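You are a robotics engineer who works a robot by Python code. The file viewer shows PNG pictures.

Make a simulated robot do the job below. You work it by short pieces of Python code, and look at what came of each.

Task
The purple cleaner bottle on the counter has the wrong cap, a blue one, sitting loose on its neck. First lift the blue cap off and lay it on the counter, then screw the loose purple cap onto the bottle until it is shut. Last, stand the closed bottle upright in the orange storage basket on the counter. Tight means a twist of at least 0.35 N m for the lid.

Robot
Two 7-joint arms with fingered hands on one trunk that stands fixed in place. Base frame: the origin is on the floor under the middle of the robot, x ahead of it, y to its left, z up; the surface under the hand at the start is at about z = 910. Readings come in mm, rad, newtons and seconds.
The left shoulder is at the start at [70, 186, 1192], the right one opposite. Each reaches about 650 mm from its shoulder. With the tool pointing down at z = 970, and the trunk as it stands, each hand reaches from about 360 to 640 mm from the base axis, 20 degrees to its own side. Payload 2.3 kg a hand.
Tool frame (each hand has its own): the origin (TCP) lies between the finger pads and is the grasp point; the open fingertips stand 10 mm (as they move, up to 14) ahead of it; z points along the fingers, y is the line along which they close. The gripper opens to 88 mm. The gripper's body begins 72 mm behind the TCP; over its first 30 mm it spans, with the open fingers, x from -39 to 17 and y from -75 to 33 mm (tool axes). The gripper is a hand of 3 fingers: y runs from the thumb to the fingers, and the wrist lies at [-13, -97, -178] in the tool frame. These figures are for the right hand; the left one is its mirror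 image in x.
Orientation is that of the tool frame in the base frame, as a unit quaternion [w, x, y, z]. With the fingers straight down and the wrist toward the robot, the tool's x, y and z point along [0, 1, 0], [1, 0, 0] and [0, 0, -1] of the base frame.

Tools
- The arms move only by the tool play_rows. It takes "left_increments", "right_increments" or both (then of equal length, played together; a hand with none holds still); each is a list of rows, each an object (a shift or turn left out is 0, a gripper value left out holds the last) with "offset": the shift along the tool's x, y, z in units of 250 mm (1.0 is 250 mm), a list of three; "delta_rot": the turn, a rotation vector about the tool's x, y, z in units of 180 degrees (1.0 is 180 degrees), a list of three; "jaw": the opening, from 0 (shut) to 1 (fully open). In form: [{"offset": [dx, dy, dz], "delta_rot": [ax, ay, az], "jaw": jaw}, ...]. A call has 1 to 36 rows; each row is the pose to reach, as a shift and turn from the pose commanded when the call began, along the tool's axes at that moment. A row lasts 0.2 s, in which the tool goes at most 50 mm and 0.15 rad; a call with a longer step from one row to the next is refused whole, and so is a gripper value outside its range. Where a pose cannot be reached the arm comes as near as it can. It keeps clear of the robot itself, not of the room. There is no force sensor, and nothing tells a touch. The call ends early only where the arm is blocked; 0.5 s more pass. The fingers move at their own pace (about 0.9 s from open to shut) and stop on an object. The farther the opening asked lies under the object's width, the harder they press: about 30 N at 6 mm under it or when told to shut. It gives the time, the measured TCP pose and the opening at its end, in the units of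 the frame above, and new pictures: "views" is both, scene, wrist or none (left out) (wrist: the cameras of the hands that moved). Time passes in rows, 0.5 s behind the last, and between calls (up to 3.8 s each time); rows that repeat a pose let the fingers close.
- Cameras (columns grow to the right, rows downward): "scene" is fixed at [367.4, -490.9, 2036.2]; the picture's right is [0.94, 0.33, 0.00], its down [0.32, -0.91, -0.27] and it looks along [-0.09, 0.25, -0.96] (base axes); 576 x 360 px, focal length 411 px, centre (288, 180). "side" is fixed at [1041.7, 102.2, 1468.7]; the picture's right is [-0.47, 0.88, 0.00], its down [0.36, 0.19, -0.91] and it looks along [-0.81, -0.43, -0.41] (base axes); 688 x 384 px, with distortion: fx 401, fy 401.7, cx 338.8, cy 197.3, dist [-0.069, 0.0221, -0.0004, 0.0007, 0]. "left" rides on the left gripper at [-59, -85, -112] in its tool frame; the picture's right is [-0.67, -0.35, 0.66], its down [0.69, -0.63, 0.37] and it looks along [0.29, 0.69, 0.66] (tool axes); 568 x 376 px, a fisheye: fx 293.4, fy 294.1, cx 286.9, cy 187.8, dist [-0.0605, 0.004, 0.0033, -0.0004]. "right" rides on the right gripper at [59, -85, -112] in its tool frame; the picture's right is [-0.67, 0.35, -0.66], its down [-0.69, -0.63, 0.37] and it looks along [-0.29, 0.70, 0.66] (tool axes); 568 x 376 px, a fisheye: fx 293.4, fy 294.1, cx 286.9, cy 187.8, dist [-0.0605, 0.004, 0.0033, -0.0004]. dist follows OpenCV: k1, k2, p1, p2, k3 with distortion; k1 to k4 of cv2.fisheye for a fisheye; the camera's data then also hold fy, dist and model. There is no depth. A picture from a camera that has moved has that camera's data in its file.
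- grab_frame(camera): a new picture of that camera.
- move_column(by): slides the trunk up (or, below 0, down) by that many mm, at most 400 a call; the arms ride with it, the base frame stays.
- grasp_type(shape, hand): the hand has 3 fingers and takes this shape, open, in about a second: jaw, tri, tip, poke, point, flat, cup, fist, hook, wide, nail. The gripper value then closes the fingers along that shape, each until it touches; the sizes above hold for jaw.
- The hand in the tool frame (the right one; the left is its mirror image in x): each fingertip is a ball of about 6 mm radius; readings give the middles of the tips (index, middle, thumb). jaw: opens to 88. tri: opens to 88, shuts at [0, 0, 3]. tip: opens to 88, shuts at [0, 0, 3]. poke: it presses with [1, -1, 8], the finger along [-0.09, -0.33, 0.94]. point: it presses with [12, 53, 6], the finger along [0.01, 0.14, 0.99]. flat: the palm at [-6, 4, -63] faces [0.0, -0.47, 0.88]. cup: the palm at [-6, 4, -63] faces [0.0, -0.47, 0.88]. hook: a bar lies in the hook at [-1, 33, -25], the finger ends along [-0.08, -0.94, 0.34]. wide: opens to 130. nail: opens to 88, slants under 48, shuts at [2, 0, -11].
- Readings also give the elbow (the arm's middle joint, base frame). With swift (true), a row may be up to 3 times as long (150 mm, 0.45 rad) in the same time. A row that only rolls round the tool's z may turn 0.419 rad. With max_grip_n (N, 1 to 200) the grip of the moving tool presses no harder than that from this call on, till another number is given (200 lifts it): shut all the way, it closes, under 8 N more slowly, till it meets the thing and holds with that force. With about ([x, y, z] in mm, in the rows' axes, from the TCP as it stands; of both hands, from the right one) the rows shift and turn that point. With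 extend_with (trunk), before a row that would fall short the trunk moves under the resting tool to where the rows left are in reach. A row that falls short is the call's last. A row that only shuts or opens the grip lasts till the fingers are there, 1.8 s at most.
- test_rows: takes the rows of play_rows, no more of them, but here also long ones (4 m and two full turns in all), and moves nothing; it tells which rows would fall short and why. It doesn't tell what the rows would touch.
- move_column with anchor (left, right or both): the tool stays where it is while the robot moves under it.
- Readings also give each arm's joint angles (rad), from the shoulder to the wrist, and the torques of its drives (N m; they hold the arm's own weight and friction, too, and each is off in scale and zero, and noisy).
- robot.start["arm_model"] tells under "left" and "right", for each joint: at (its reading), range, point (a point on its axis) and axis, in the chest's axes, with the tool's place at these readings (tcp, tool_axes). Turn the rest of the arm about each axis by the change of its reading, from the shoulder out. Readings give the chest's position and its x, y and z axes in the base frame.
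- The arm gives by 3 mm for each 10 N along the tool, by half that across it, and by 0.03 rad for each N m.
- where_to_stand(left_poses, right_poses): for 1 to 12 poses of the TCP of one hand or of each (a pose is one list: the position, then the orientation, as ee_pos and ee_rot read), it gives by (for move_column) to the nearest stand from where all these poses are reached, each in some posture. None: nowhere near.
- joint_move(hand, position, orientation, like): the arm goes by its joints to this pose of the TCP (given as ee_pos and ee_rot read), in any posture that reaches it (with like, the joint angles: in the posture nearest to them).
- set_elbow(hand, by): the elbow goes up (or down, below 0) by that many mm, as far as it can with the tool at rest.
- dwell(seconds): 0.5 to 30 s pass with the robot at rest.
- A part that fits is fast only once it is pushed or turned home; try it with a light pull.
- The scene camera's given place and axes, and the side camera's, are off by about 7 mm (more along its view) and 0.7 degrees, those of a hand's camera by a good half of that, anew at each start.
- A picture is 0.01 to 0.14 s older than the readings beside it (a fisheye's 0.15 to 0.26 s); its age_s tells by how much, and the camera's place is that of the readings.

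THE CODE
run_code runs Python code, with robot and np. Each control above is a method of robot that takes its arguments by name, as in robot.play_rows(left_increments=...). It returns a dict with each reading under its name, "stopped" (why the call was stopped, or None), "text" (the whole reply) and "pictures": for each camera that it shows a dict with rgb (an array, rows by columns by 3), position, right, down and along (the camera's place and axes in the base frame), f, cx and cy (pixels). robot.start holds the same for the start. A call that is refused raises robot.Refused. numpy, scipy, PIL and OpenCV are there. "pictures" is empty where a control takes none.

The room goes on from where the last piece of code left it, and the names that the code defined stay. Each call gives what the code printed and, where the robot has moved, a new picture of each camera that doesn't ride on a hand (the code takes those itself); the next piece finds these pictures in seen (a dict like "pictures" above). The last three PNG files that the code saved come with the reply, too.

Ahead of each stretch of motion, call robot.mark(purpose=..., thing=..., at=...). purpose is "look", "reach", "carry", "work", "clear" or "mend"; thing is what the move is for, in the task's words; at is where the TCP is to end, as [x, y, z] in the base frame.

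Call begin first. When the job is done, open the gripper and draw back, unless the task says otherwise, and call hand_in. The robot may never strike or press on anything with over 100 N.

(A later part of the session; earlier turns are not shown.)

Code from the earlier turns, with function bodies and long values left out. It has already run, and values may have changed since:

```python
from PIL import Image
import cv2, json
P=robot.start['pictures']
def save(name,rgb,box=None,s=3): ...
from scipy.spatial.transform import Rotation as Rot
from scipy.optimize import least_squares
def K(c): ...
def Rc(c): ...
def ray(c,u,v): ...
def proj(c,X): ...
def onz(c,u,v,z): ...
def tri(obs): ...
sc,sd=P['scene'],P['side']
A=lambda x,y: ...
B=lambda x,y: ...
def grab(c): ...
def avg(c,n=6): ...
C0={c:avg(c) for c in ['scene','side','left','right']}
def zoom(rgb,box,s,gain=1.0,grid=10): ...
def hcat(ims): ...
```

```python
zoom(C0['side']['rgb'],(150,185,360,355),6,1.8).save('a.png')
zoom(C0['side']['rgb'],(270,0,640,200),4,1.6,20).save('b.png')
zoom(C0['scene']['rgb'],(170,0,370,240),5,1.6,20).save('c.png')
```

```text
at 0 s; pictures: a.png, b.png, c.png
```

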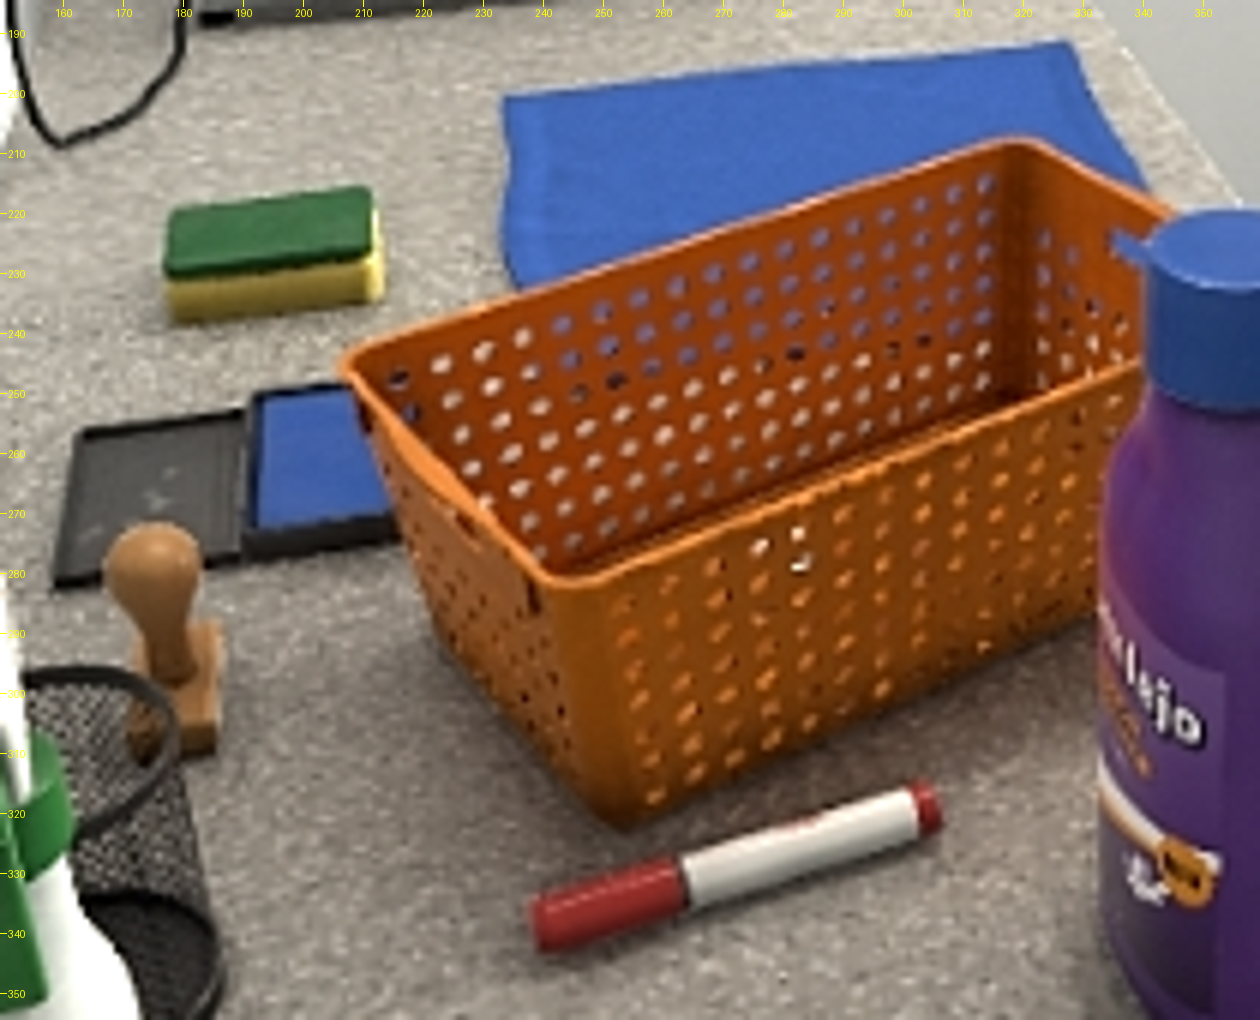

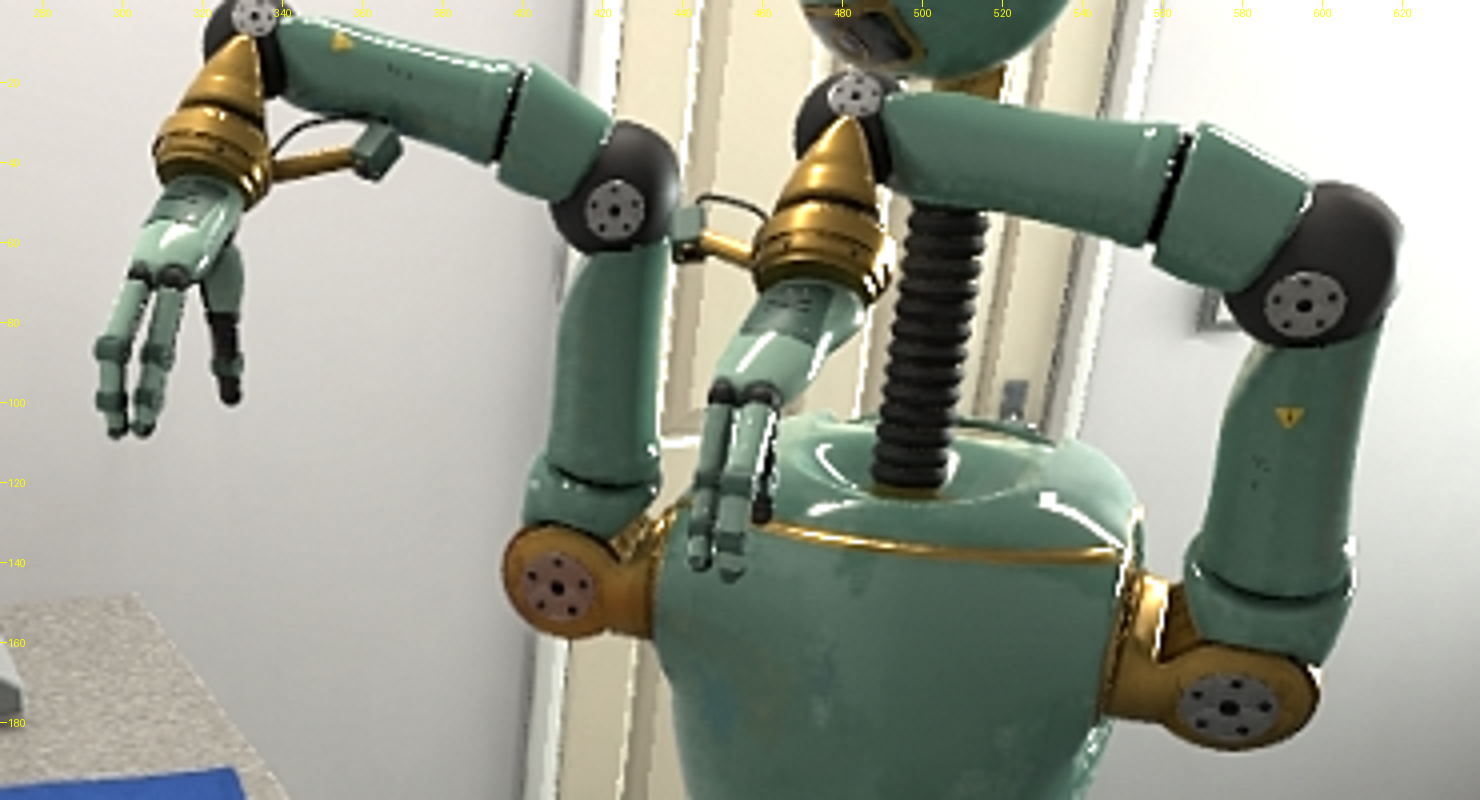

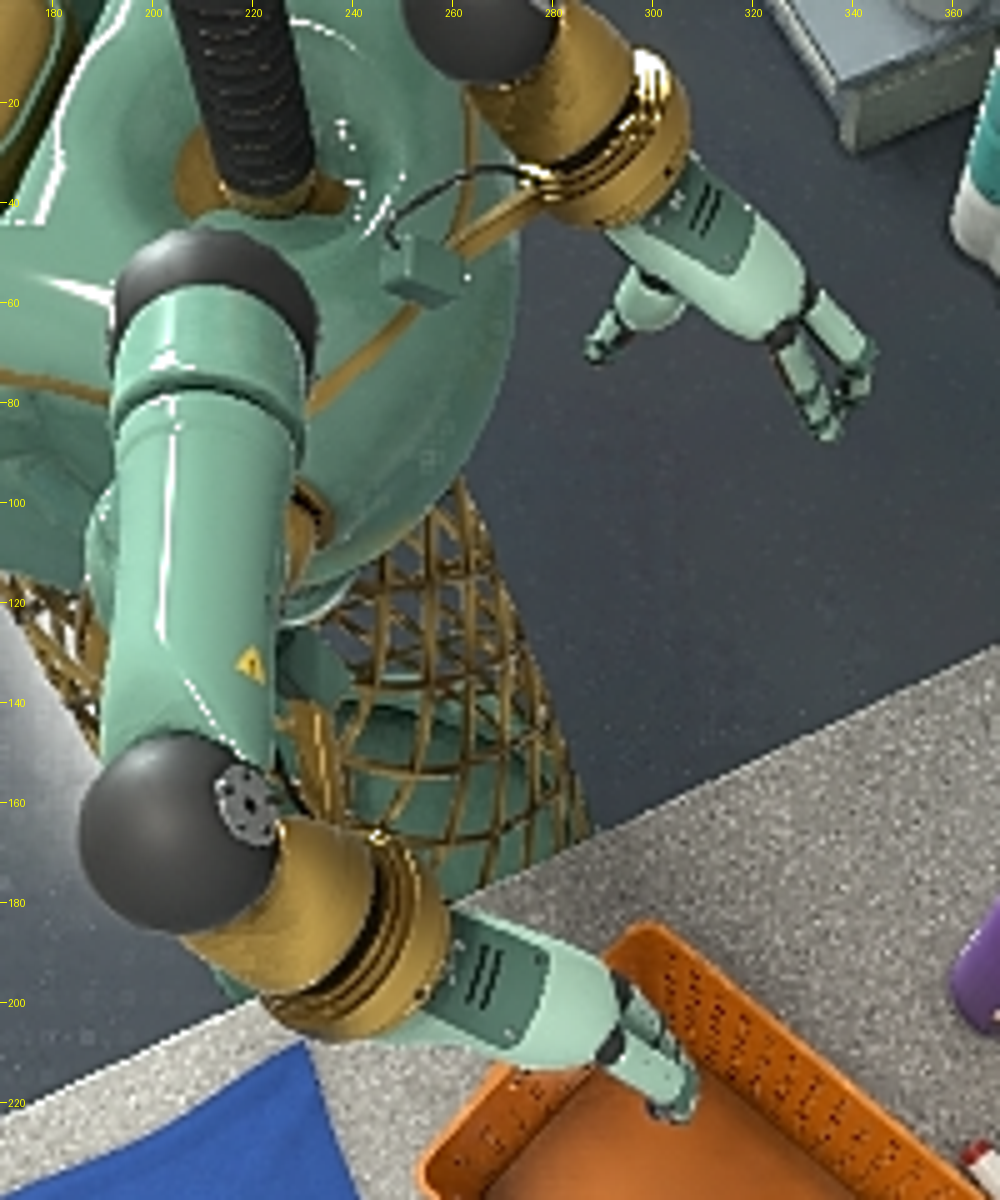

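```python
def Z(o,s): return lambda x,y:(o[0]+x/s-.5,o[1]+y/s-.5)
L1,R1,S1,D1=Z((400,0),6),Z((60,140),5),Z((245,175),7),Z((150,185),6)
D2=Z((270,0),4);S2=Z((170,0),5)
obs={ 'blue':[('left',(325.6,75.9),.4),('right',(166.6,49.1),.4),('side',(355.3,225.8),.4),('scene',(399.2,166.5),.4)],
'purple':[('left',(341.1,184.9),.4),('right',(103.1,85.2),.4),('side',(406.0,370.8),.4),('scene',(401,156.7),.7)],
'stick':[('left',L1(686,627),.3),('right',R1(580,594),.3),('scene',S1(478.5,623),.3)],
'N1':[('left',L1(605,1047),1),('right',R1(103,378),1),('scene',S1(383,70),1)],
'F1':[('left',L1(110,255),1),('right',R1(845,82),1),('scene',S1(1037,625),1),('side',D1(560,583),1.5)],
'F2':[('left',L1(507,52),1),('right',R1(1070,490),1),('scene',S1(722,1015),1),('side',D1(345,366),1)],
'N2':[('right',R1(403,943),1),('scene',S1(62,415),1),('side',D1(1020,142),1.5)],
'pen1':[('left',L1(217,697),.7),('right',R1(507,168),.7),('scene',S1(848,398),.7),('side',D1(915,811),.7)],
'pen2':[('left',L1(170,514),.7),('side',D1(682,884),.7),('scene',S1(985,557),1)],
'cloth':[('left',L1(975,395),.7),('scene',S1(238,1008),.7)],
'cloth2':[('right',(69.5,344.5),1),('scene',S2(303,1043),.7)],
'knob':[('right',R1(1104,431),.6),('side',D1(153,568),.6),('scene',A(566,1044),.6)],
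'corner':[('left',(289.5,243),1),('right',(66,47),1),('scene',A(741,111),1)],
}
def quatR(q): return Rot.from_quat([q[1],q[2],q[3],q[0]]).as_matrix()
def Rquat(R):
    q=Rot.from_matrix(R).as_quat(); return [q[3],q[0],q[1],q[2]]
st=robot.start
tips={h:np.array(st[h+'_ee_pos'])+np.array(st[h+'_fingertips'])@quatR(st[h+'_ee_rot']).T for h in ['left','right']}
for h in tips:
    for c in C0: print(h,c,proj(C0[c],tips[h]).round(1).tolist())
print([D2(*p) for p in [(117,428),(143,427),(231,395),(701,562),(732,572),(762,513)]],S2(597,352),S2(826,430))
for k,v in obs.items(): print(k,tri([(C0[c],*p) for c,p,s in v]))
```

```text
left scene [[337.0, 81.7], [339.2, 76.1], [292.5, 65.4]]
left side [[445.5, 137.8], [453.3, 139.5], [460.2, 126.2]]
left left [[272.8, 177.0], [259.2, 192.8], [335.7, 321.9]]
left right [[35.5, -17.5], [31.3, -22.7], [-62.4, 28.8]]
right scene [[304.8, 207.9], [301.7, 215.2], [251.7, 193.3]]
right side [[307.4, 107.1], [301.7, 106.8], [328.6, 98.5]]
right left [[471.0, -90.8], [478.7, -94.1], [580.7, -74.6]]
right right [[299.9, 179.8], [313.3, 197.0], [236.5, 330.2]]
[(298.75, 106.5), (305.25, 106.25), (327.25, 98.25), (444.75, 140.0), (452.5, 142.5), (460.0, 127.75)] (288.9, 69.9) (334.7, 85.5)
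blue (array([ 512.967, -143.857, 1160.444]), [np.float64(6.758567786973085), np.float64(6.3041081261883845), np.float64(2.5906276989323374), np.float64(4.739195063666639)])
purple (array([550.276, -23.709, 931.192]), [np.float64(7.2472233138339295), np.float64(6.997292530605662), np.float64(4.978649971773261), np.float64(6.2344262465910845)])
stick (array([ 405.716, -385.18 ,  908.262]), [np.float64(3.962566567385859), np.float64(8.950562982575816), np.float64(6.703624490696344)])
N1 (array([ 306.058, -219.229, 1025.527]), [np.float64(1.1616556752169482), np.float64(7.2597745191250045), np.float64(6.3077511772363835)])
F1 (array([ 583.686, -333.337, 1024.877]), [np.float64(3.8006208053020516), np.float64(12.868560912935504), np.float64(6.210918503737065), np.float64(6.819468228239015)])
F2 (array([ 518.796, -491.27 , 1023.472]), [np.float64(4.5667524317708414), np.float64(12.103761560502656), np.float64(6.304098778156363), np.float64(4.516877769206812)])
N2 (array([ 241.597, -375.214, 1022.942]), [np.float64(7.968959252340917), np.float64(6.628736762617189), np.float64(2.10109856084388)])
pen1 (array([ 515.506, -257.183,  918.457]), [np.float64(4.41272564429374), np.float64(7.7824442046607345), np.float64(6.869312875629592), np.float64(2.0544177062245166)])
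pen2 (array([ 582.691, -304.774,  921.639]), [np.float64(3.2440998994647017), np.float64(1.4542528823016254), np.float64(3.8723875456394707)])
cloth (array([ 364.541, -553.826,  911.377]), [np.float64(1.3563224663715532), np.float64(1.3563224663713522)])
cloth2 (array([ 128.421, -310.938,  838.01 ]), [np.float64(4.815549580254665), np.float64(4.815549580254764)])
knob (array([ 592.919, -519.375,  969.611]), [np.float64(11.91527049420477), np.float64(6.8657758791035235), np.float64(6.201797246872526)])
corner (array([546.617, 145.904, 918.482]), [np.float64(5.316043643750935), np.float64(4.0456470413907555), np.float64(6.127286562387022)])
at 0 s; pictures: none, as the robot has not moved
```

```python
from PIL import ImageDraw
def overlay(im,box,s,pts,col='red',r=2):
    d=ImageDraw.Draw(im)
    for u,v in pts:
        X=(u-box[0]+.5)*s;Y=(v-box[1]+.5)*s
        d.ellipse([X-r,Y-r,X+r,Y+r],outline=col)
    return im
def tipcirc(c,T,r=6):
    out=[]
    for t in T:
        d=t-c['position'];d/=np.linalg.norm(d);a=np.cross(d,[0,0.3,1]);a/=np.linalg.norm(a);b=np.cross(d,a)
        th=np.linspace(0,2*np.pi,30);out+=list(proj(c,t+r*(np.outer(np.cos(th),a)+np.outer(np.sin(th),b))))
    return out
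ims=[]
for h,bx in [('left',(220,140,300,220)),('left',(300,290,380,370))]:
    ims.append(overlay(zoom(C0[h]['rgb'],bx,8,1.6),bx,8,tipcirc(C0[h],tips[h]),r=1))
hcat(ims).save('a.png');ims=[]
for h,bx in [('right',(270,140,350,220)),('right',(195,290,275,370))]:
    ims.append(overlay(zoom(C0[h]['rgb'],bx,8,2),bx,8,tipcirc(C0[h],tips[h]),r=1))
hcat(ims).save('b.png');ims=[]
for c,h,bx in [('side','right',(288,80,338,120)),('side','left',(430,110,475,150)),('scene','left',(280,55,350,95))]:
    ims.append(overlay(zoom(C0[c]['rgb'],bx,10,1.5),bx,10,tipcirc(C0[c],tips[h]),r=1))
hcat(ims).save('c.png')
```

```text
at 0 s; pictures: a.png, b.png, c.png
```

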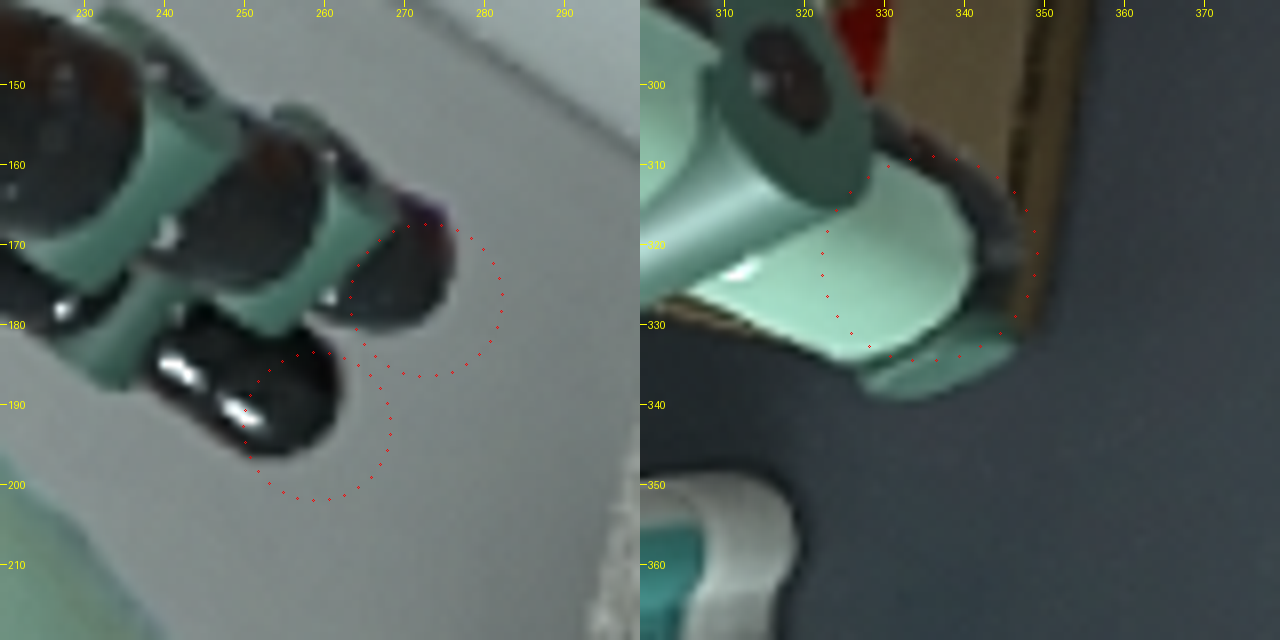

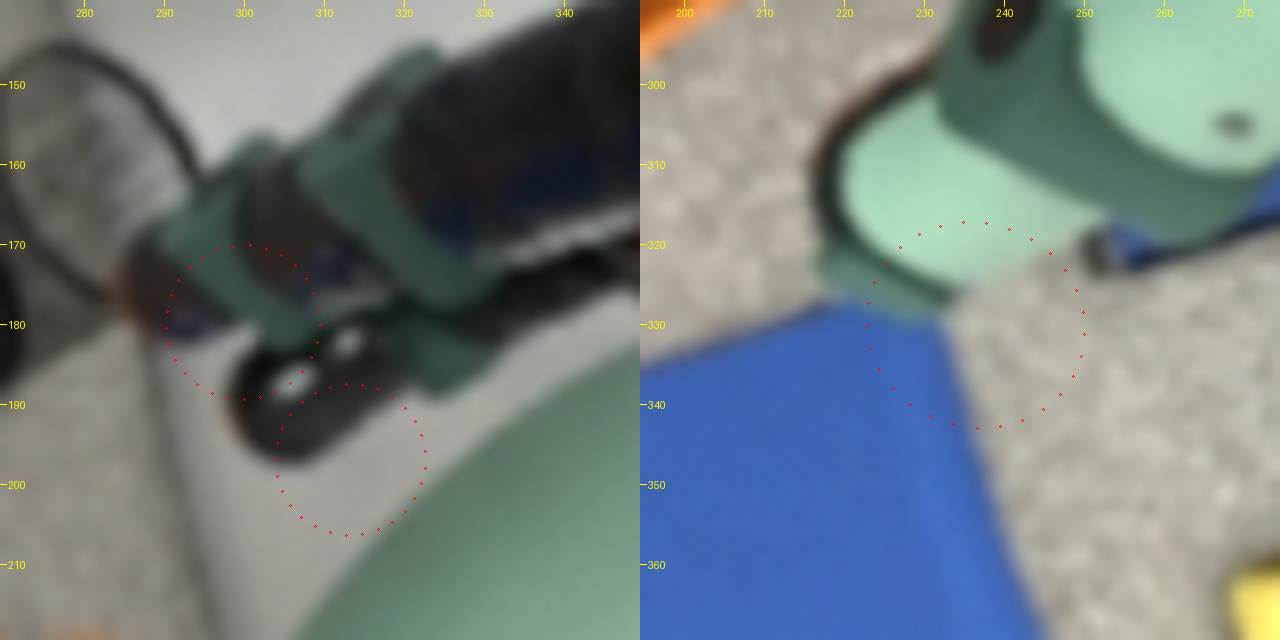

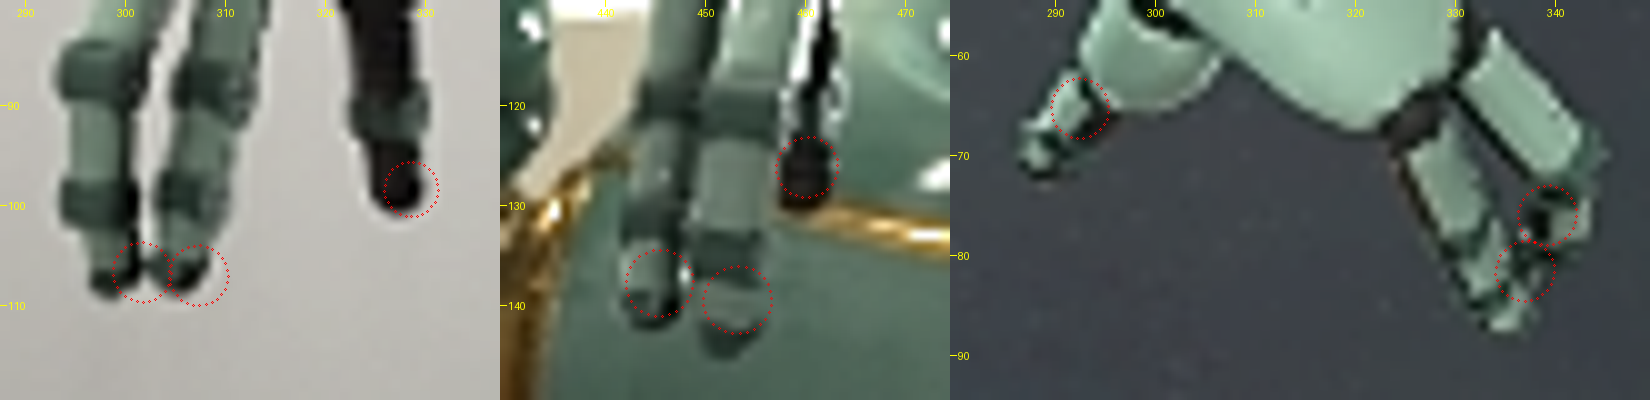

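```python
def corr(c,p):
    # p: 3 translation (camera axes, mm), 3 rotation (camera axes, rad)
    R=Rc(c); d=dict(c); d['position']=np.array(c['position'])+R.T@p[:3]
    R2=Rot.from_rotvec(p[3:]).as_matrix().T@R
    d['right'],d['down'],d['along']=R2; return d
known=[('left',tips['left'][0],(267.3,171.3),1.2),('left',tips['left'][1],(253.3,187.6),1.2),('left',tips['left'][2],(333,321.5),2),
('right',tips['right'][0],(292.5,174),1.2),('right',tips['right'][1],(306.7,188.7),1.2),('right',tips['right'][2],(229,313.5),2),
('side',tips['right'][0],(305.2,105.7),.7),('side',tips['right'][1],(298.7,106.2),.7),('side',tips['right'][2],(326.9,98),.7),
('side',tips['left'][0],(444.6,139.2),.7),('side',tips['left'][1],(452.3,141.7),.7),('side',tips['left'][2],(459.7,127.7),.7),
('scene',tips['left'][2],(289.3,69.2),.8),('scene',tips['left'][0],(334.8,84.8),.8)]
names=[k for k in obs if k not in('cloth2',)]
cams=['scene','side','left','right']
sig={'scene':[4,4,7,.008,.008,.008],'side':[4,4,7,.008,.008,.008],'left':[2.5,2.5,4,.006,.006,.006],'right':[2.5,2.5,4,.006,.006,.006]}
def res(x):
    cp={c:x[6*i:6*i+6] for i,c in enumerate(cams)}; CC={c:corr(C0[c],cp[c]) for c in cams}
    X=x[24:].reshape(-1,3); r=[cp[c]/sig[c] for c in cams]
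    for k,Xk in zip(names,X):
        for c,p,s in obs[k]: r.append((proj(CC[c],Xk)[0]-p)/s)
    for c,Xk,p,s in known: r.append((proj(CC[c],Xk)[0]-p)/s)
    return np.concatenate(r)
x0=np.concatenate([np.zeros(24)]+[tri([(C0[c],*p) for c,p,s in obs[k]])[0] for k in names])
S=least_squares(res,x0,loss='soft_l1',x_scale=np.r_[np.tile([1,1,1,.002,.002,.002],4),np.ones(len(x0)-24)])
cov=np.linalg.inv(S.jac.T@S.jac);sdv=np.sqrt(np.diag(cov))
CP={c:S.x[6*i:6*i+6] for i,c in enumerate(cams)};print(CP,S.cost)
PT=dict(zip(names,S.x[24:].reshape(-1,3)))
for k,s in zip(names,sdv[24:].reshape(-1,3)):print(k,PT[k],s)
print(res(S.x).round(1))
CC={c:corr(C0[c],CP[c]) for c in cams}
```

```text
{'scene': array([ 1.581, -1.56 ,  6.912,  0.009,  0.002,  0.009]), 'side': array([ 3.774, -0.656,  9.064,  0.001,  0.003, -0.013]), 'left': array([ 2.248,  2.815,  5.73 , -0.002,  0.005,  0.005]), 'right': array([ 3.053,  4.192, -8.703, -0.   ,  0.007,  0.008])} 21.35476208483641
blue [ 511.043 -140.739 1161.03 ] [1.304 0.907 1.093]
purple [547.08  -21.24  935.517] [1.875 1.427 2.162]
stick [ 401.008 -380.019  912.289] [1.898 1.603 3.035]
N1 [ 303.723 -214.234 1026.305] [2.195 1.597 4.224]
F1 [ 579.011 -329.008 1024.582] [2.646 2.005 3.171]
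F2 [ 513.027 -486.503 1023.389] [2.192 2.229 2.572]
N2 [ 238.651 -369.945 1027.38 ] [1.906 1.759 4.385]
pen1 [ 510.945 -252.639  921.014] [1.949 1.683 2.385]
pen2 [ 576.117 -297.415  921.805] [2.19  2.062 2.723]
cloth [ 358.974 -540.922  914.152] [2.479 2.754 4.361]
knob [ 586.753 -514.328  972.479] [2.151 2.238 2.473]
corner [550.272 152.638 912.943] [4.349 4.635 7.33 ]
[ 0.4 -0.4  1.   1.1  0.2  1.1  0.9 -0.2  1.3  0.1  0.3 -1.6  0.9  1.1  1.4 -0.4  0.8  0.9  1.2  1.7 -2.2 -0.1  1.2  1.3  0.6 -0.2  0.1 -0.8  0.1  0.4 -0.2
 -0.2  0.3  0.3  0.8  0.1  0.4 -0.1  0.5  0.2 -0.  -0.2 -0.3 -0.1 -0.1  0.2 -1.7 -0.3 -0.1  0.8 -0.6 -0.2 -0.1 -0.4  0.7  0.4 -0.1 -0.6  0.9  1.1  0.9 -0.1
  0.3 -0.5  0.1  0.   0.2  0.2 -0.3 -0.   0.1  0.4 -0.1 -0.3  0.1 -0.  -1.1  0.   0.4 -0.4 -1.3 -0.2 -0.5  1.1 -0.4 -0.4 -0.1  0.6 -0.2  0.  -0.2  0.   0.3
  0.  -0.2  0.1 -0.2 -0.4 -0.7 -0.2 -0.   0.7 -0.1 -0.  -0.1  0.2  0.1  0.3 -0.3 -0.1 -0.  -0.3 -0.9  1.1  1.3  0.3  0.1  0.8  1.2 -0.4  0.2 -0.1 -0.4  0.
 -0.2 -0.9 -0.4  0.1  0.9 -0.   0.1  0.4]
at 0 s; pictures: none, as the robot has not moved
```

```python
from scipy.ndimage import map_coordinates, gaussian_filter
from scipy.spatial import ConvexHull
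TH=np.linspace(0,2*np.pi,72,endpoint=False)
def circ(x,y,z,r,n=72):
    t=np.linspace(0,2*np.pi,n,endpoint=False); return np.stack([x+r*np.cos(t),y+r*np.sin(t),np.full(n,z*1.)],1)
def ell(x,y,z,a,b,phi,e=2,n=72):
    t=np.linspace(0,2*np.pi,n,endpoint=False);c,s=np.cos(t),np.sin(t)
    u=a*np.sign(c)*abs(c)**(2/e);v=b*np.sign(s)*abs(s)**(2/e)
    return np.stack([x+u*np.cos(phi)-v*np.sin(phi),y+u*np.sin(phi)+v*np.cos(phi),np.full(n,z*1.)],1)
def hulld(pts2,q):
    H=ConvexHull(pts2); return (q@H.equations[:,:2].T+H.equations[:,2]).max(1)
Lz,Rz,Dz,Sz=Z((295,50),7),Z((80,25),7),Z((320,210),6),Z((350-66,140),10)
# hand-picked outline points
blue_o={'left':[Lz(*p) for p in [(115,228),(140,170),(200,110),(265,88),(310,104),(370,172),(424,245),(410,300),(350,366),(280,390),(245,380),(185,322),(130,270)]],
'right':[Rz(*p) for p in [(590,92),(660,115),(714,190),(670,290),(612,360),(560,367),(490,340),(445,270),(475,195),(515,122)]],
'side':[Dz(*p) for p in [(215,57),(280,72),(304,105),(302,170),(299,222),(260,253),(210,262),(160,250),(127,218),(126,160),(150,70)]],
'scene':[Sz(*p) for p in [(1150,168),(1230,200),(1263,275),(1240,345),(1125,428),(1050,400),(1012,320),(1050,230)]]}
purp_o={'left':[Lz(*p) for p in [(271,965),(290,915),(340,887),(380,900),(424,965),(405,1020),(350,1047),(305,1025)]],
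'right':[Rz(*p) for p in [(170,379),(210,398),(220,435),(205,490),(150,518),(110,500),(98,465),(118,402)]],
'side':[Dz(*p) for p in [(515,917),(565,935),(588,975),(586,1030),(445,1020),(452,960),(475,928)]],
'scene':[Sz(*p) for p in [(1170,112),(1220,130),(1240,180),(1120,135),(1098,170)]]}
def fitcyl(O,p0,cams_,fix=None):
    def r(p):
        X=np.r_[circ(p[0],p[1],p[2],p[3]),circ(p[0],p[1],p[2]-p[4],p[3])]
        return np.concatenate([hulld(proj(cams_[c],X),np.array(O[c])) for c in O])
    s=least_squares(r,p0,loss='soft_l1',f_scale=.5);return s.x,np.std(s.fun)
print('blue',fitcyl(blue_o,[511,-141,1161,22,35],CC))
print('purple',fitcyl(purp_o,[547,-21,935,17,22],CC))
body_o={'left':[Lz(*p) for p in [(690,395),(760,495),(820,590),(888,720),(870,785),(800,835),(690,858),(600,845),(480,735),(400,660),(320,585)]],
'right':[Rz(*p) for p in [(300,480),(250,590),(218,720),(214,830),(240,900),(310,928),(370,900),(430,800),(490,690),(550,575)]],
'side':[Dz(*p) for p in [(333,450),(327,600),(318,740),(308,850),(270,895),(210,910),(150,885),(100,820),(80,720),(78,600),(78,450)]],
'scene':[Sz(*p) for p in [(760,570),(790,640),(850,672),(930,657),(1020,610),(1120,530),(1200,455),(810,465),(850,415)]]}
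def rb(p):
    X=np.r_[ell(p[0],p[1],916,p[2],p[3],p[4],p[5]),ell(p[0],p[1],p[6],p[2],p[3],p[4],p[5])]
    return np.concatenate([hulld(proj(CC[c],X),np.array(body_o[c])) for c in body_o])
s=least_squares(rb,[511,-141,48,28,0.9,2.3,1075],loss='soft_l1',f_scale=.5);print(s.x,np.degrees(s.x[4]),s.fun.round(1))
BODY=s.x
ims=[]
for c,bx,sc_ in [('left',(295,50,435,210),4),('right',(80,25,200,170),4),('side',(320,210,430,384),4)]:
    X=np.r_[ell(*BODY[:2],916,*BODY[2:6]),ell(*BODY[:2],BODY[6],*BODY[2:6])]
    ims.append(overlay(zoom(CC[c]['rgb'],bx,sc_,1.5),bx,sc_,proj(CC[c],X),r=1))
hcat(ims).save('a.png')
```

```text
blue (array([ 511.456, -140.658, 1161.343,   24.007,   35.897]), np.float64(0.3266506984015089))
purple (array([547.101, -20.773, 934.054,  19.473,  21.232]), np.float64(0.31507975759166784))
[ 511.61  -140.242   48.458   30.073    0.836    2.762 1057.628] 47.92263086581871 [ 0.4  0.7  0.2 -0.1 -1.1 -0.7  0.  -0.2 -0.1  0.1  0.2  0.2  1.2 -0.7 -0.2 -0.3 -0.3 -1.3 -0.7 -0.6 -0.3  0.3  0.1  0.1 -0.3 -0.4 -0.  -0.2  0.6 -0.1  0.4
  0.6  0.4  0.5 -0.3 -0.5 -0.3  0.3  0.7  0.7  0.2]
at 0 s; pictures: a.png
```

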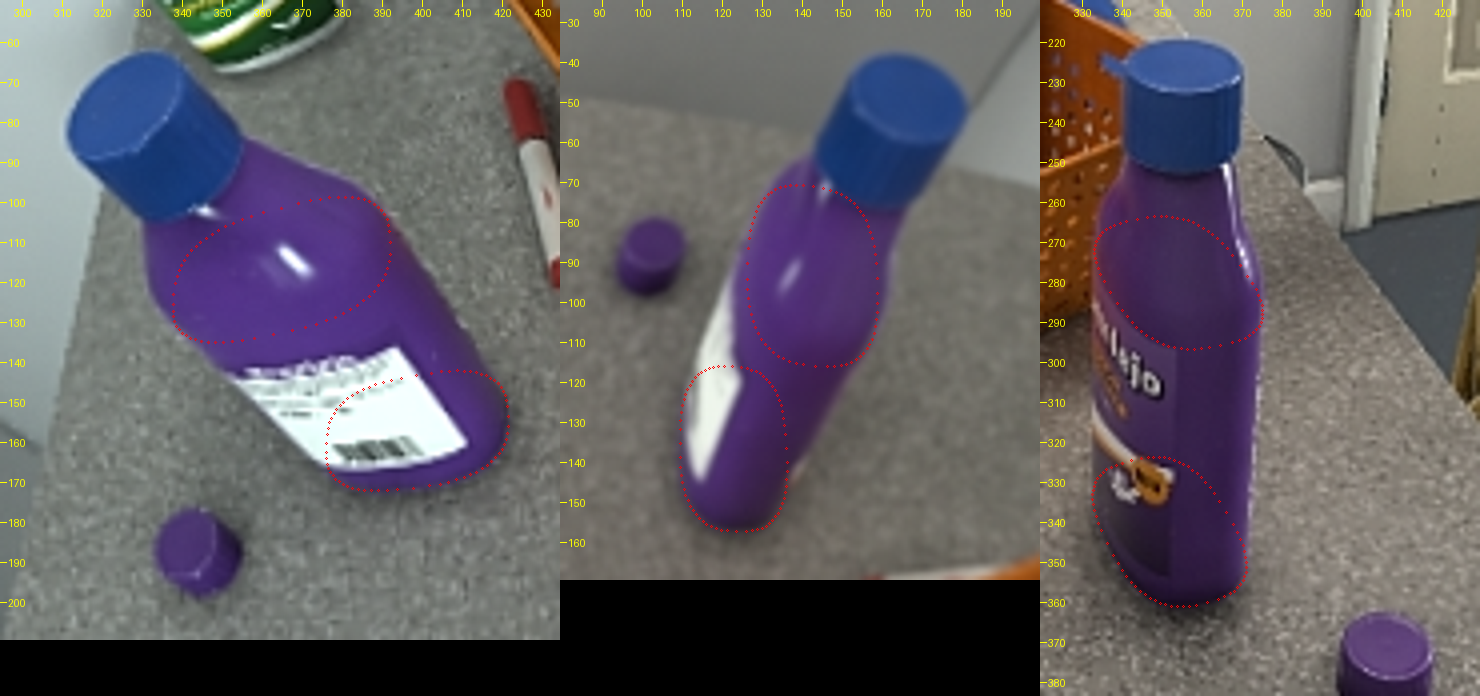

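```python
from scipy.spatial.transform import Slerp
from scipy.interpolate import CubicSpline, PchipInterpolator
def Rdown(psi,tilt=0):
    p=np.radians(psi); y=np.array([np.cos(p),np.sin(p),0]); z=np.array([0,0,-1.]); x=np.cross(y,z)
    return np.stack([x,y,z],1)@Rot.from_rotvec([0,np.radians(tilt),0]).as_matrix()
CMD={h:[np.array(st[h+'_ee_pos'],float),quatR(st[h+'_ee_rot'])] for h in ['left','right']}
for h in CMD: CMD[h][1]=Rdown(0)
LAST=st
def mkrows(h,poses):
    p0,R0=CMD[h]; rows=[]
    for p,R,j in poses:
        r={'offset':(R0.T@(np.array(p)-p0)/250).tolist(),'delta_rot':(Rot.from_matrix(R0.T@R).as_rotvec()/np.pi).tolist()}
        if j is not None: r['jaw']=float(j)
        rows.append(r)
    return rows
def test(left=None,right=None):
    kw={}
    if left: kw['left_increments']=mkrows('left',left)
    if right: kw['right_increments']=mkrows('right',right)
    r=robot.test_rows(**kw); print(r['text']); return r
RH=Rdown(48,-70); print(RH)
BOT=np.array([511.5,-140.5]); PUR=np.array([547.1,-20.9])
RS=Rdown(29,-42)
r=test(left=[([390,140,1130],RS,None)]*7,right=[([*BOT,1200],Rdown(0),None),([*BOT,1147],Rdown(0),None),([*BOT,1195],Rdown(0),None),([450,-45,1170],Rdown(-5),None),([450,-45,934],Rdown(-5),None),([*PUR,980],Rdown(-10),None),([*PUR,925],Rdown(-10),None)])
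print(r.keys())
r=test(left=[([390,140,1130],RS,None),([430,-60,1060],RH,None)]+[([*BOT,1040],RH,None)]*11,right=[([*BOT,1200],Rdown(0),None),([*BOT,1200],Rdown(30),None)]+[([*BOT,1152],Rdown(a),None) for a in [50,60,65,70,30,0,-30,-50,-60,-65,-70]])
```

```text
[[-0.254  0.669  0.698]
 [ 0.229  0.743 -0.629]
 [-0.94   0.    -0.342]]
right hand would fall short: row 1, 4, 5, 6, 7 (row 1: the arm would meet the robot's body; short by 234.0 mm and 0.0 rad; another posture of the arm reaches the last pose; with extend_with the robot looks for a place from which the rows are in reach)
left fingertips at the last pose, as now bent (base frame): [[433.0, 161.0, 1131.0], [429.0, 170.0, 1121.0], [344.0, 116.0, 1128.0]]
right fingertips at the last pose, as now bent (base frame): [[596.0, -23.0, 923.0], [594.0, -37.0, 922.0], [497.0, -11.0, 924.0]]
dict_keys(['stopped', 'text', 'right hand would fall short', 'left fingertips at the last pose, as now bent (base frame)', 'right fingertips at the last pose, as now bent (base frame)', 'pictures'])
left hand would fall short: row 2 (row 2: joint 4 at its end (1 is at the shoulder); short by 211.0 mm and 0.576 rad; another posture of the arm reaches the last pose; with extend_with the robot looks for a place from which the rows are in reach)
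right hand would fall short: row 1, 8, 9, 10, 11, 12, 13 (row 1: the arm would meet the robot's body; short by 234.0 mm and 0.0 rad; another posture of the arm reaches the last pose; with extend_with the robot looks for a place from which the rows are in reach)
left fingertips at the last pose, as now bent (base frame): [[544.0, -105.0, 1043.0], [542.0, -102.0, 1030.0], [476.0, -177.0, 1039.0]]
right fingertips at the last pose, as now bent (base frame): [[532.0, -184.0, 1150.0], [520.0, -189.0, 1149.0], [494.0, -92.0, 1151.0]]
at 0 s; pictures: scene, side
```

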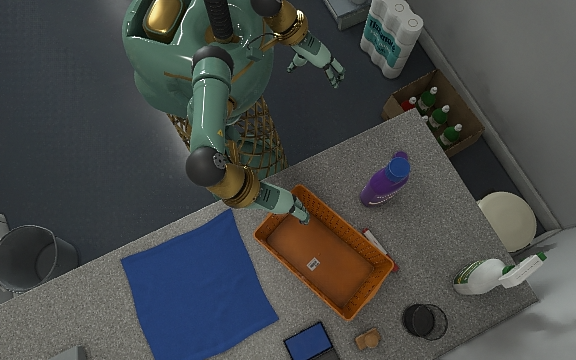

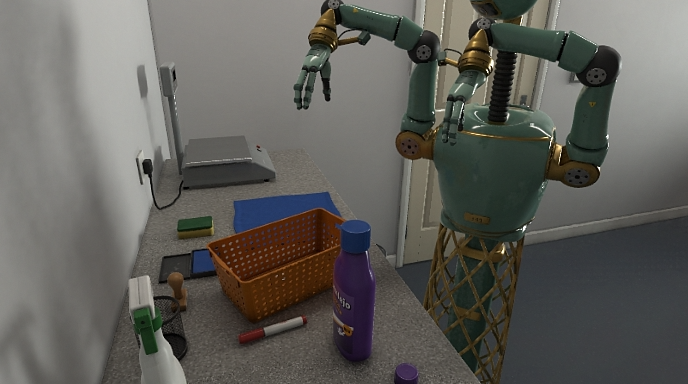

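```python
AM=st['arm_model']
def fk(h,q,chest=None):
    m=AM[h]; R=np.eye(3); t=np.zeros(3); pts=[];axs=[]
    for i in range(7):
        a=np.array(m['axis'][i]);a=a/np.linalg.norm(a);p=np.array(m['point'][i])
        pts.append(R@p+t);axs.append(R@a)
        Ri=Rot.from_rotvec(a*(q[i]-m['at'][i])).as_matrix()
        t=t+R@(p-Ri@p);R=R@Ri
    T=np.array(m['tool_axes']).T
    u,_,vt=np.linalg.svd(T);T=u@vt
    cp,cR=chest if chest is not None else CH
    return cp+cR@(R@np.array(m['tcp'])+t),cR@R@T,cp+np.array(pts)@cR.T,np.array(axs)@cR.T
def chest_of(r): return np.array(r['chest position'],float),np.array(r['chest axes'],float).T
CH=chest_of(st)
for h in ['left','right']:
    p,R,pts,ax=fk(h,st[h+'_joint angles']);print(p,st[h+'_ee_pos'],pts[3],st[h+'_elbow'])
def ik(h,p,R,q0,w=0.02,chest=None):
    rg=np.array(AM[h]['range']);q0=np.clip(q0,rg[:,0]+.011,rg[:,1]-.011)
    def r(q):
        P_,R_,_,_=fk(h,q,chest);return np.r_[P_-p,200*Rot.from_matrix(R_.T@R).as_rotvec(),w*(q-q0)]
    s=least_squares(r,q0,bounds=(rg[:,0]+.01,rg[:,1]-.01),max_nfev=60);return s.x,np.linalg.norm(s.fun[:6])
rng=np.random.default_rng(0)
def enum(h,p,R,n=25):
    rg=np.array(AM[h]['range']);out=[]
    for i in range(n):
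        q,e=ik(h,np.array(p,float),R,rng.uniform(rg[:,0],rg[:,1]))
        if e<1: out.append(q)
    out.sort(key=lambda q:q[2])
    for q in out: print(q.round(2),'elbow',fk(h,q)[2][3].round(0))
    return out
print('blue');o=enum('right',[*BOT,1200],Rdown(0))
print('purple');o=enum('right',[*PUR,925],Rdown(-10))
print('hold');o=enum('left',[*BOT,1040],RH)
```

```text
[ 271.518  -50.015 1274.198] [275.2, -51.5, 1274.1] [ 163.858  168.967 1402.625] [162.1, 170.4, 1402.7]
[ 295.046 -341.274 1309.944] [296.7, -342.8, 1308.0] [ 121.859 -168.628 1416.192] [120.4, -168.9, 1418.7]
blue
[ 2.56 -0.39 -0.49  1.18 -2.37  0.94  2.81] elbow [ 207. -110. 1362.]
[ 2.62 -0.24 -0.22  1.18  0.4  -0.84 -0.14] elbow [ 203. -138. 1375.]
[ 2.56  0.19  0.48  1.18  2.47  0.91 -2.68] elbow [ 213. -219. 1371.]
[ 2.52  0.25  0.62  1.18  2.3   0.97 -2.6 ] elbow [ 218. -232. 1364.]
[ 2.5   0.28  0.66  1.18  2.24  0.99 -2.58] elbow [ 220. -236. 1362.]
[ 2.48  0.3   0.72  1.18 -0.96 -1.02  0.59] elbow [ 222. -241. 1358.]
[ 2.45  0.33  0.79  1.18  2.11  1.05 -2.53] elbow [ 225. -246. 1354.]
[ 2.36  0.4   1.    1.18 -1.23 -1.16  0.67] elbow [ 234. -258. 1339.]
[ 2.19  0.46  1.34  1.18 -1.5  -1.34  0.71] elbow [ 250. -270. 1313.]
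[ 2.1   0.48  1.51  1.18 -1.62 -1.42  0.71] elbow [ 257. -272. 1300.]
[ 1.89  0.45  1.9   1.18 -1.91 -1.63  0.67] elbow [ 274. -268. 1267.]
[ 1.84  0.43  2.    1.18  1.16  1.67 -2.49] elbow [ 278. -265. 1260.]
[ 1.73  0.37  2.23  1.18  0.97  1.78 -2.55] elbow [ 286. -254. 1242.]
purple
[ 1.75 -0.39  0.14  0.78 -0.86 -0.54  1.23] elbow [ 283.  -97. 1207.]
[ 1.74 -0.36  0.21  0.78 -0.96 -0.56  1.26] elbow [ 285. -101. 1206.]
[ 1.74 -0.36  0.22  0.78  2.16  0.57 -1.87] elbow [ 285. -102. 1206.]
[ 1.73 -0.33  0.3   0.78 -1.08 -0.6   1.3 ] elbow [ 287. -107. 1205.]
[ 1.71 -0.27  0.45  0.78  1.87  0.66 -1.8 ] elbow [ 290. -117. 1202.]
[ 1.69 -0.24  0.52  0.78  1.79  0.69 -1.79] elbow [ 292. -121. 1200.]
[ 1.67 -0.22  0.6   0.78  1.69  0.73 -1.78] elbow [ 293. -126. 1197.]
[ 1.44 -0.05  1.32  0.78  1.01  1.03 -1.86] elbow [ 296. -154. 1157.]
[ 1.44 -0.05  1.32  0.78  1.01  1.03 -1.86] elbow [ 296. -154. 1156.]
[ 1.39 -0.04  1.45  0.78  0.9   1.07 -1.9 ] elbow [ 295. -155. 1148.]
[ 1.31 -0.04  1.63  0.78 -2.4  -1.13  1.18] elbow [ 292. -156. 1136.]
hold
[ 1.66 -0.39  0.94  1.2   0.51  1.28  0.31] elbow [ 277.   80. 1197.]
[ 1.61 -0.36  1.01  1.2   0.44  1.31  0.26] elbow [ 279.   86. 1188.]
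[ 1.6  -0.35  1.02  1.2   0.43  1.31  0.25] elbow [ 280.   87. 1186.]
[ 1.6  -0.35  1.02  1.2   0.43  1.31  0.25] elbow [ 280.   87. 1186.]
[ 1.56 -0.33  1.07  1.2   0.38  1.33  0.21] elbow [ 281.   91. 1180.]
[ 1.47 -0.29  1.19  1.2   0.26  1.36  0.11] elbow [ 283.   98. 1163.]
[ 1.35 -0.26  1.34  1.2   0.11  1.38 -0.02] elbow [ 281.  105. 1141.]
[ 1.27 -0.24  1.44  1.2   0.    1.39 -0.11] elbow [ 278.  107. 1126.]
[ 1.21 -0.24  1.53  1.2  -0.08  1.38 -0.18] elbow [ 274.  108. 1114.]
[ 1.16 -0.24  1.59  1.2  -0.14  1.38 -0.23] elbow [ 271.  108. 1106.]
[ 1.13 -0.24  1.63  1.2  -0.18  1.37 -0.26] elbow [ 268.  108. 1101.]
[ 1.03 -0.25  1.76  1.2   2.83 -1.35  2.77] elbow [ 259.  106. 1084.]
[ 0.69 -0.39  2.21  1.2   2.41 -1.16  2.43] elbow [ 212.   80. 1043.]
at 0 s; pictures: none, as the robot has not moved
```

```python
def track(h,poses,q0,show=True):
    q=np.array(q0,float);out=[]
    for p,R,*_ in poses:
        q,e=ik(h,np.array(p,float),R,q,w=.05);out.append(q)
        if show:print(np.round(p),q.round(2),round(e,1),fk(h,q)[2][3].round(0))
    return out
for q0 in [[2.36,0.4,1.,1.18,-1.23,-1.16,0.67],[2.36,0.4,1.,1.18,1.91,1.16,-2.47]]:
    print('branch',q0)
    track('right',[([*BOT,1152],Rdown(a)) for a in [0,20,40,55,65,40,20,0,-20,-40,-55,-65]],q0)
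qs=np.array(st['right_joint angles'])
for qt in [[2.36,0.4,1.,1.18,-1.23,-1.16,0.67],[2.48,0.3,0.72,1.18,-0.96,-1.02,0.59],[2.19,0.46,1.34,1.18,-1.5,-1.34,0.71]]:
    print(qt)
    for s_ in np.linspace(0,1,9):
        p,R,pts,_=fk('right',qs+(np.array(qt)-qs)*s_);print(p.round(0),R[:,2].round(2),R[:,1].round(2),pts[3].round(0))
```

```text
branch [2.36, 0.4, 1.0, 1.18, -1.23, -1.16, 0.67]
[ 512. -140. 1152.] [ 2.32  0.45  0.94  1.36 -1.33 -1.02  0.81] 0.0 [ 238. -271. 1328.]
[ 512. -140. 1152.] [ 2.25  0.54  1.03  1.29 -1.17 -0.97  0.31] 0.0 [ 240. -289. 1312.]
[ 512. -140. 1152.] [ 2.15  0.54  1.1   1.1  -0.91 -1.04 -0.27] 0.0 [ 250. -289. 1298.]
[ 512. -140. 1152.] [ 2.06  0.48  1.17  0.85 -0.75 -1.22 -0.67] 0.0 [ 264. -274. 1285.]
[ 512. -140. 1152.] [ 1.98  0.37  1.24  0.57 -0.69 -1.41 -0.93] 0.0 [ 278. -250. 1275.]
[ 512. -140. 1152.] [ 2.18  0.53  1.04  1.1  -0.85 -1.02 -0.29] 0.0 [ 248. -286. 1302.]
[ 512. -140. 1152.] [ 2.34  0.48  0.84  1.29 -0.99 -0.87  0.24] 0.0 [ 234. -278. 1328.]
[ 512. -140. 1152.] [ 2.45  0.33  0.67  1.36 -1.07 -0.85  0.73] 0.0 [ 226. -249. 1351.]
[ 512. -140. 1152.] [ 2.48  0.16  0.56  1.31 -1.05 -0.96  1.11] 0.0 [ 227. -212. 1360.]
[ 512. -140. 1152.] [ 2.45 -0.05  0.41  1.14 -0.87 -1.12  1.33] 0.0 [ 233. -167. 1355.]
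[ 512. -140. 1152.] [ 2.36 -0.18  0.31  0.91 -0.74 -1.31  1.45] 0.0 [ 246. -140. 1335.]
[ 512. -140. 1152.] [ 2.24 -0.25  0.22  0.67 -0.67 -1.49  1.5 ] 0.0 [ 259. -126. 1312.]
branch [2.36, 0.4, 1.0, 1.18, 1.91, 1.16, -2.47]
[ 512. -140. 1152.] [ 2.32  0.45  0.94  1.36  1.81  1.02 -2.33] 0.0 [ 238. -271. 1328.]
[ 512. -140. 1152.] [ 2.17  0.58  1.17  1.29  1.86  1.05 -2.8 ] 0.0 [ 245. -294. 1300.]
[ 512. -140. 1152.] [ 1.82  0.67  1.75  1.38  1.57  1.27 -2.99] 28.9 [ 258. -313. 1244.]
[ 512. -140. 1152.] [ 1.84  0.73  1.7   1.55  1.57  1.19 -2.99] 69.1 [ 250. -323. 1245.]
[ 512. -140. 1152.] [ 1.89  0.76  1.63  1.65  1.57  1.12 -2.99] 96.3 [ 245. -328. 1250.]
[ 512. -140. 1152.] [ 1.82  0.67  1.75  1.38  1.57  1.27 -2.99] 28.9 [ 258. -313. 1244.]
[ 512. -140. 1152.] [ 1.87  0.61  1.7   1.29  1.5   1.32 -2.77] 0.0 [ 263. -300. 1254.]
[ 512. -140. 1152.] [ 1.94  0.56  1.58  1.36  1.37  1.4  -2.32] 0.0 [ 264. -289. 1268.]
[ 512. -140. 1152.] [ 2.    0.44  1.49  1.31  1.32  1.53 -1.96] 0.0 [ 269. -265. 1281.]
[ 512. -140. 1152.] [ 2.04  0.28  1.37  1.14  1.36  1.66 -1.68] 0.0 [ 275. -229. 1292.]
[ 512. -140. 1152.] [ 2.04  0.13  1.3   0.91  1.41  1.76 -1.54] 0.0 [ 279. -195. 1291.]
[ 512. -140. 1152.] [ 2.01 -0.    1.26  0.67  1.42  1.83 -1.51] 0.0 [ 282. -165. 1284.]
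[2.36, 0.4, 1.0, 1.18, -1.23, -1.16, 0.67]
[ 295. -341. 1310.] [ 0. -0. -1.] [1. 0. 0.] [ 122. -169. 1416.]
[ 397. -338. 1294.] [ 0.19 -0.15 -0.97] [0.96 0.22 0.16] [ 144. -182. 1411.]
[ 486. -311. 1283.] [ 0.4  -0.19 -0.9 ] [0.88 0.36 0.32] [ 164. -195. 1403.]
[ 551. -274. 1278.] [ 0.56 -0.18 -0.81] [0.8  0.38 0.47] [ 182. -206. 1393.]
[ 591. -242. 1273.] [ 0.63 -0.18 -0.75] [0.77 0.3  0.57] [ 198. -216. 1383.]
[ 606. -218. 1259.] [ 0.61 -0.19 -0.77] [0.79 0.16 0.59] [ 211. -226. 1372.]
[ 597. -196. 1236.] [ 0.49 -0.17 -0.86] [0.87 0.02 0.49] [ 221. -236. 1361.]
[ 565. -170. 1212.] [ 0.27 -0.1  -0.96] [ 0.96 -0.06  0.28] [ 229. -247. 1350.]
[ 512. -142. 1200.] [-0. -0. -1.] [ 1. -0. -0.] [ 234. -259. 1339.]
[2.48, 0.3, 0.72, 1.18, -0.96, -1.02, 0.59]
[ 295. -341. 1310.] [ 0. -0. -1.] [1. 0. 0.] [ 122. -169. 1416.]
[ 394. -340. 1306.] [ 0.23 -0.15 -0.96] [0.96 0.21 0.19] [ 140. -180. 1412.]
[ 478. -318. 1308.] [ 0.45 -0.19 -0.87] [0.86 0.34 0.37] [ 157. -190. 1406.]
[ 541. -291. 1312.] [ 0.61 -0.2  -0.77] [0.78 0.35 0.53] [ 172. -199. 1399.]
[ 581. -268. 1309.] [ 0.67 -0.22 -0.71] [0.74 0.26 0.62] [ 186. -208. 1391.]
[ 598. -248. 1292.] [ 0.64 -0.23 -0.73] [0.77 0.12 0.63] [ 198. -216. 1383.]
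[ 593. -224. 1259.] [ 0.51 -0.2  -0.84] [ 0.85 -0.02  0.52] [ 208. -224. 1374.]
[ 564. -188. 1222.] [ 0.29 -0.12 -0.95] [ 0.95 -0.09  0.3 ] [ 216. -232. 1366.]
[ 511. -141. 1199.] [-0.01 -0.   -1.  ] [ 1.   -0.   -0.01] [ 222. -241. 1358.]
[2.19, 0.46, 1.34, 1.18, -1.5, -1.34, 0.71]
[ 295. -341. 1310.] [ 0. -0. -1.] [1. 0. 0.] [ 122. -169. 1416.]
[ 403. -335. 1280.] [ 0.16 -0.15 -0.98] [0.96 0.24 0.12] [ 149. -184. 1409.]
[ 496. -297. 1256.] [ 0.35 -0.19 -0.92] [0.88 0.4  0.26] [ 174. -197. 1398.]
[ 562. -247. 1241.] [ 0.51 -0.17 -0.84] [0.8  0.44 0.4 ] [ 196. -208. 1385.]
[ 600. -203. 1234.] [ 0.6  -0.15 -0.79] [0.77 0.37 0.51] [ 214. -219. 1371.]
[ 612. -174. 1227.] [ 0.58 -0.16 -0.8 ] [0.8  0.23 0.55] [ 228. -230. 1356.]
[ 599. -157. 1215.] [ 0.47 -0.15 -0.87] [0.88 0.08 0.47] [ 238. -241. 1342.]
[ 565. -145. 1203.] [ 0.27 -0.09 -0.96] [ 0.96 -0.02  0.27] [ 246. -254. 1327.]
[ 511. -139. 1200.] [-0. -0. -1.] [ 1.  0. -0.] [ 250. -269. 1313.]
at 0 s; pictures: none, as the robot has not moved
```

```python
def show(r,hs=('left','right')):
    global LAST,CH
    LAST=r;CH=chest_of(r)
    print('t',r['time_s'],'stopped',r['stopped'],'chest',r['chest position'])
    for h in hs:
        R=quatR(r[h+'_ee_rot']);p=np.array(r[h+'_ee_pos'])
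        print(h,p,'dp',(p-CMD[h][0]).round(1),'drot',Rot.from_matrix(R@CMD[h][1].T).as_rotvec().round(4),'w',r[h+'_gripper_width'],'q',r[h+'_joint angles'],'tq',r[h+'_joint torques'],'elb',r[h+'_elbow'],'tips',r[h+'_fingertips'])
tgt=np.array([508.,-142,1218])
robot.mark(purpose='reach',thing='blue cap',at=[511,-141,1147])
r=robot.joint_move(hand='right',position=tgt.tolist(),orientation=Rquat(Rdown(0)),like=[2.36,0.4,1.0,1.18,-1.23,-1.16,0.67])
CMD['right']=[tgt,Rdown(0)]
print(r['text']);show(r)
V1={c:avg(c,3) for c in ['right','left','side','scene']}; ST1=r
save('a.png',np.clip(V1['right']['rgb']*1.6,0,255),None,2)
```

```text
time_s: 4.7
left_ee_pos: [275.0, -51.3, 1274.2]
left_ee_rot: [-0.001, 0.707, 0.708, 0.0]
left_gripper_width: 87.6
left_shape: jaw
left_fingertips: [[-5.2, 49.0, 1.5], [9.3, 49.5, 2.6], [0.3, -50.0, 1.1]]
left_joint angles: [2.726, 0.026, 1.623, 1.471, 2.072, 1.679, -1.656]
left_joint torques: [2.48, 3.04, 1.41, -1.83, -0.36, -0.13, 0.0]
left_elbow: [159.7, 168.8, 1400.7]
right_ee_pos: [507.0, -141.5, 1218.4]
right_ee_rot: [-0.001, 0.708, 0.706, 0.0]
right_gripper_width: 87.5
right_shape: jaw
right_fingertips: [[5.3, 49.7, 2.2], [-9.1, 48.7, 3.0], [-0.8, -50.3, 1.3]]
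right_joint angles: [2.443, 0.365, 0.922, 1.15, -1.119, -1.166, 0.621]
right_joint torques: [5.31, -0.07, 2.75, -2.53, -0.11, 0.25, 0.02]
right_elbow: [222.8, -251.5, 1354.6]
trunk travel left (down, up): [-750.0, 90.0]
chest position: [4.7, -0.9, 1192.6]
chest axes: [[1.0, 0.0, -0.0041], [0.0, 1.0, 0.0015], [0.0041, -0.0015, 1.0]]
t 4.7 stopped None chest [4.7, -0.9, 1192.6]
left [ 275.   -51.3 1274.2] dp [-0.2  0.2  0.1] drot [0.001 0.001 0.001] w 87.6 q [2.726, 0.026, 1.623, 1.471, 2.072, 1.679, -1.656] tq [2.48, 3.04, 1.41, -1.83, -0.36, -0.13, 0.0] elb [159.7, 168.8, 1400.7] tips [[-5.2, 49.0, 1.5], [9.3, 49.5, 2.6], [0.3, -50.0, 1.1]]
right [ 507.  -141.5 1218.4] dp [-1.   0.5  0.4] drot [ 0.001  0.001 -0.003] w 87.5 q [2.443, 0.365, 0.922, 1.15, -1.119, -1.166, 0.621] tq [5.31, -0.07, 2.75, -2.53, -0.11, 0.25, 0.02] elb [222.8, -251.5, 1354.6] tips [[5.3, 49.7, 2.2], [-9.1, 48.7, 3.0], [-0.8, -50.3, 1.3]]
at 5 s; pictures: scene, side, a.png
```

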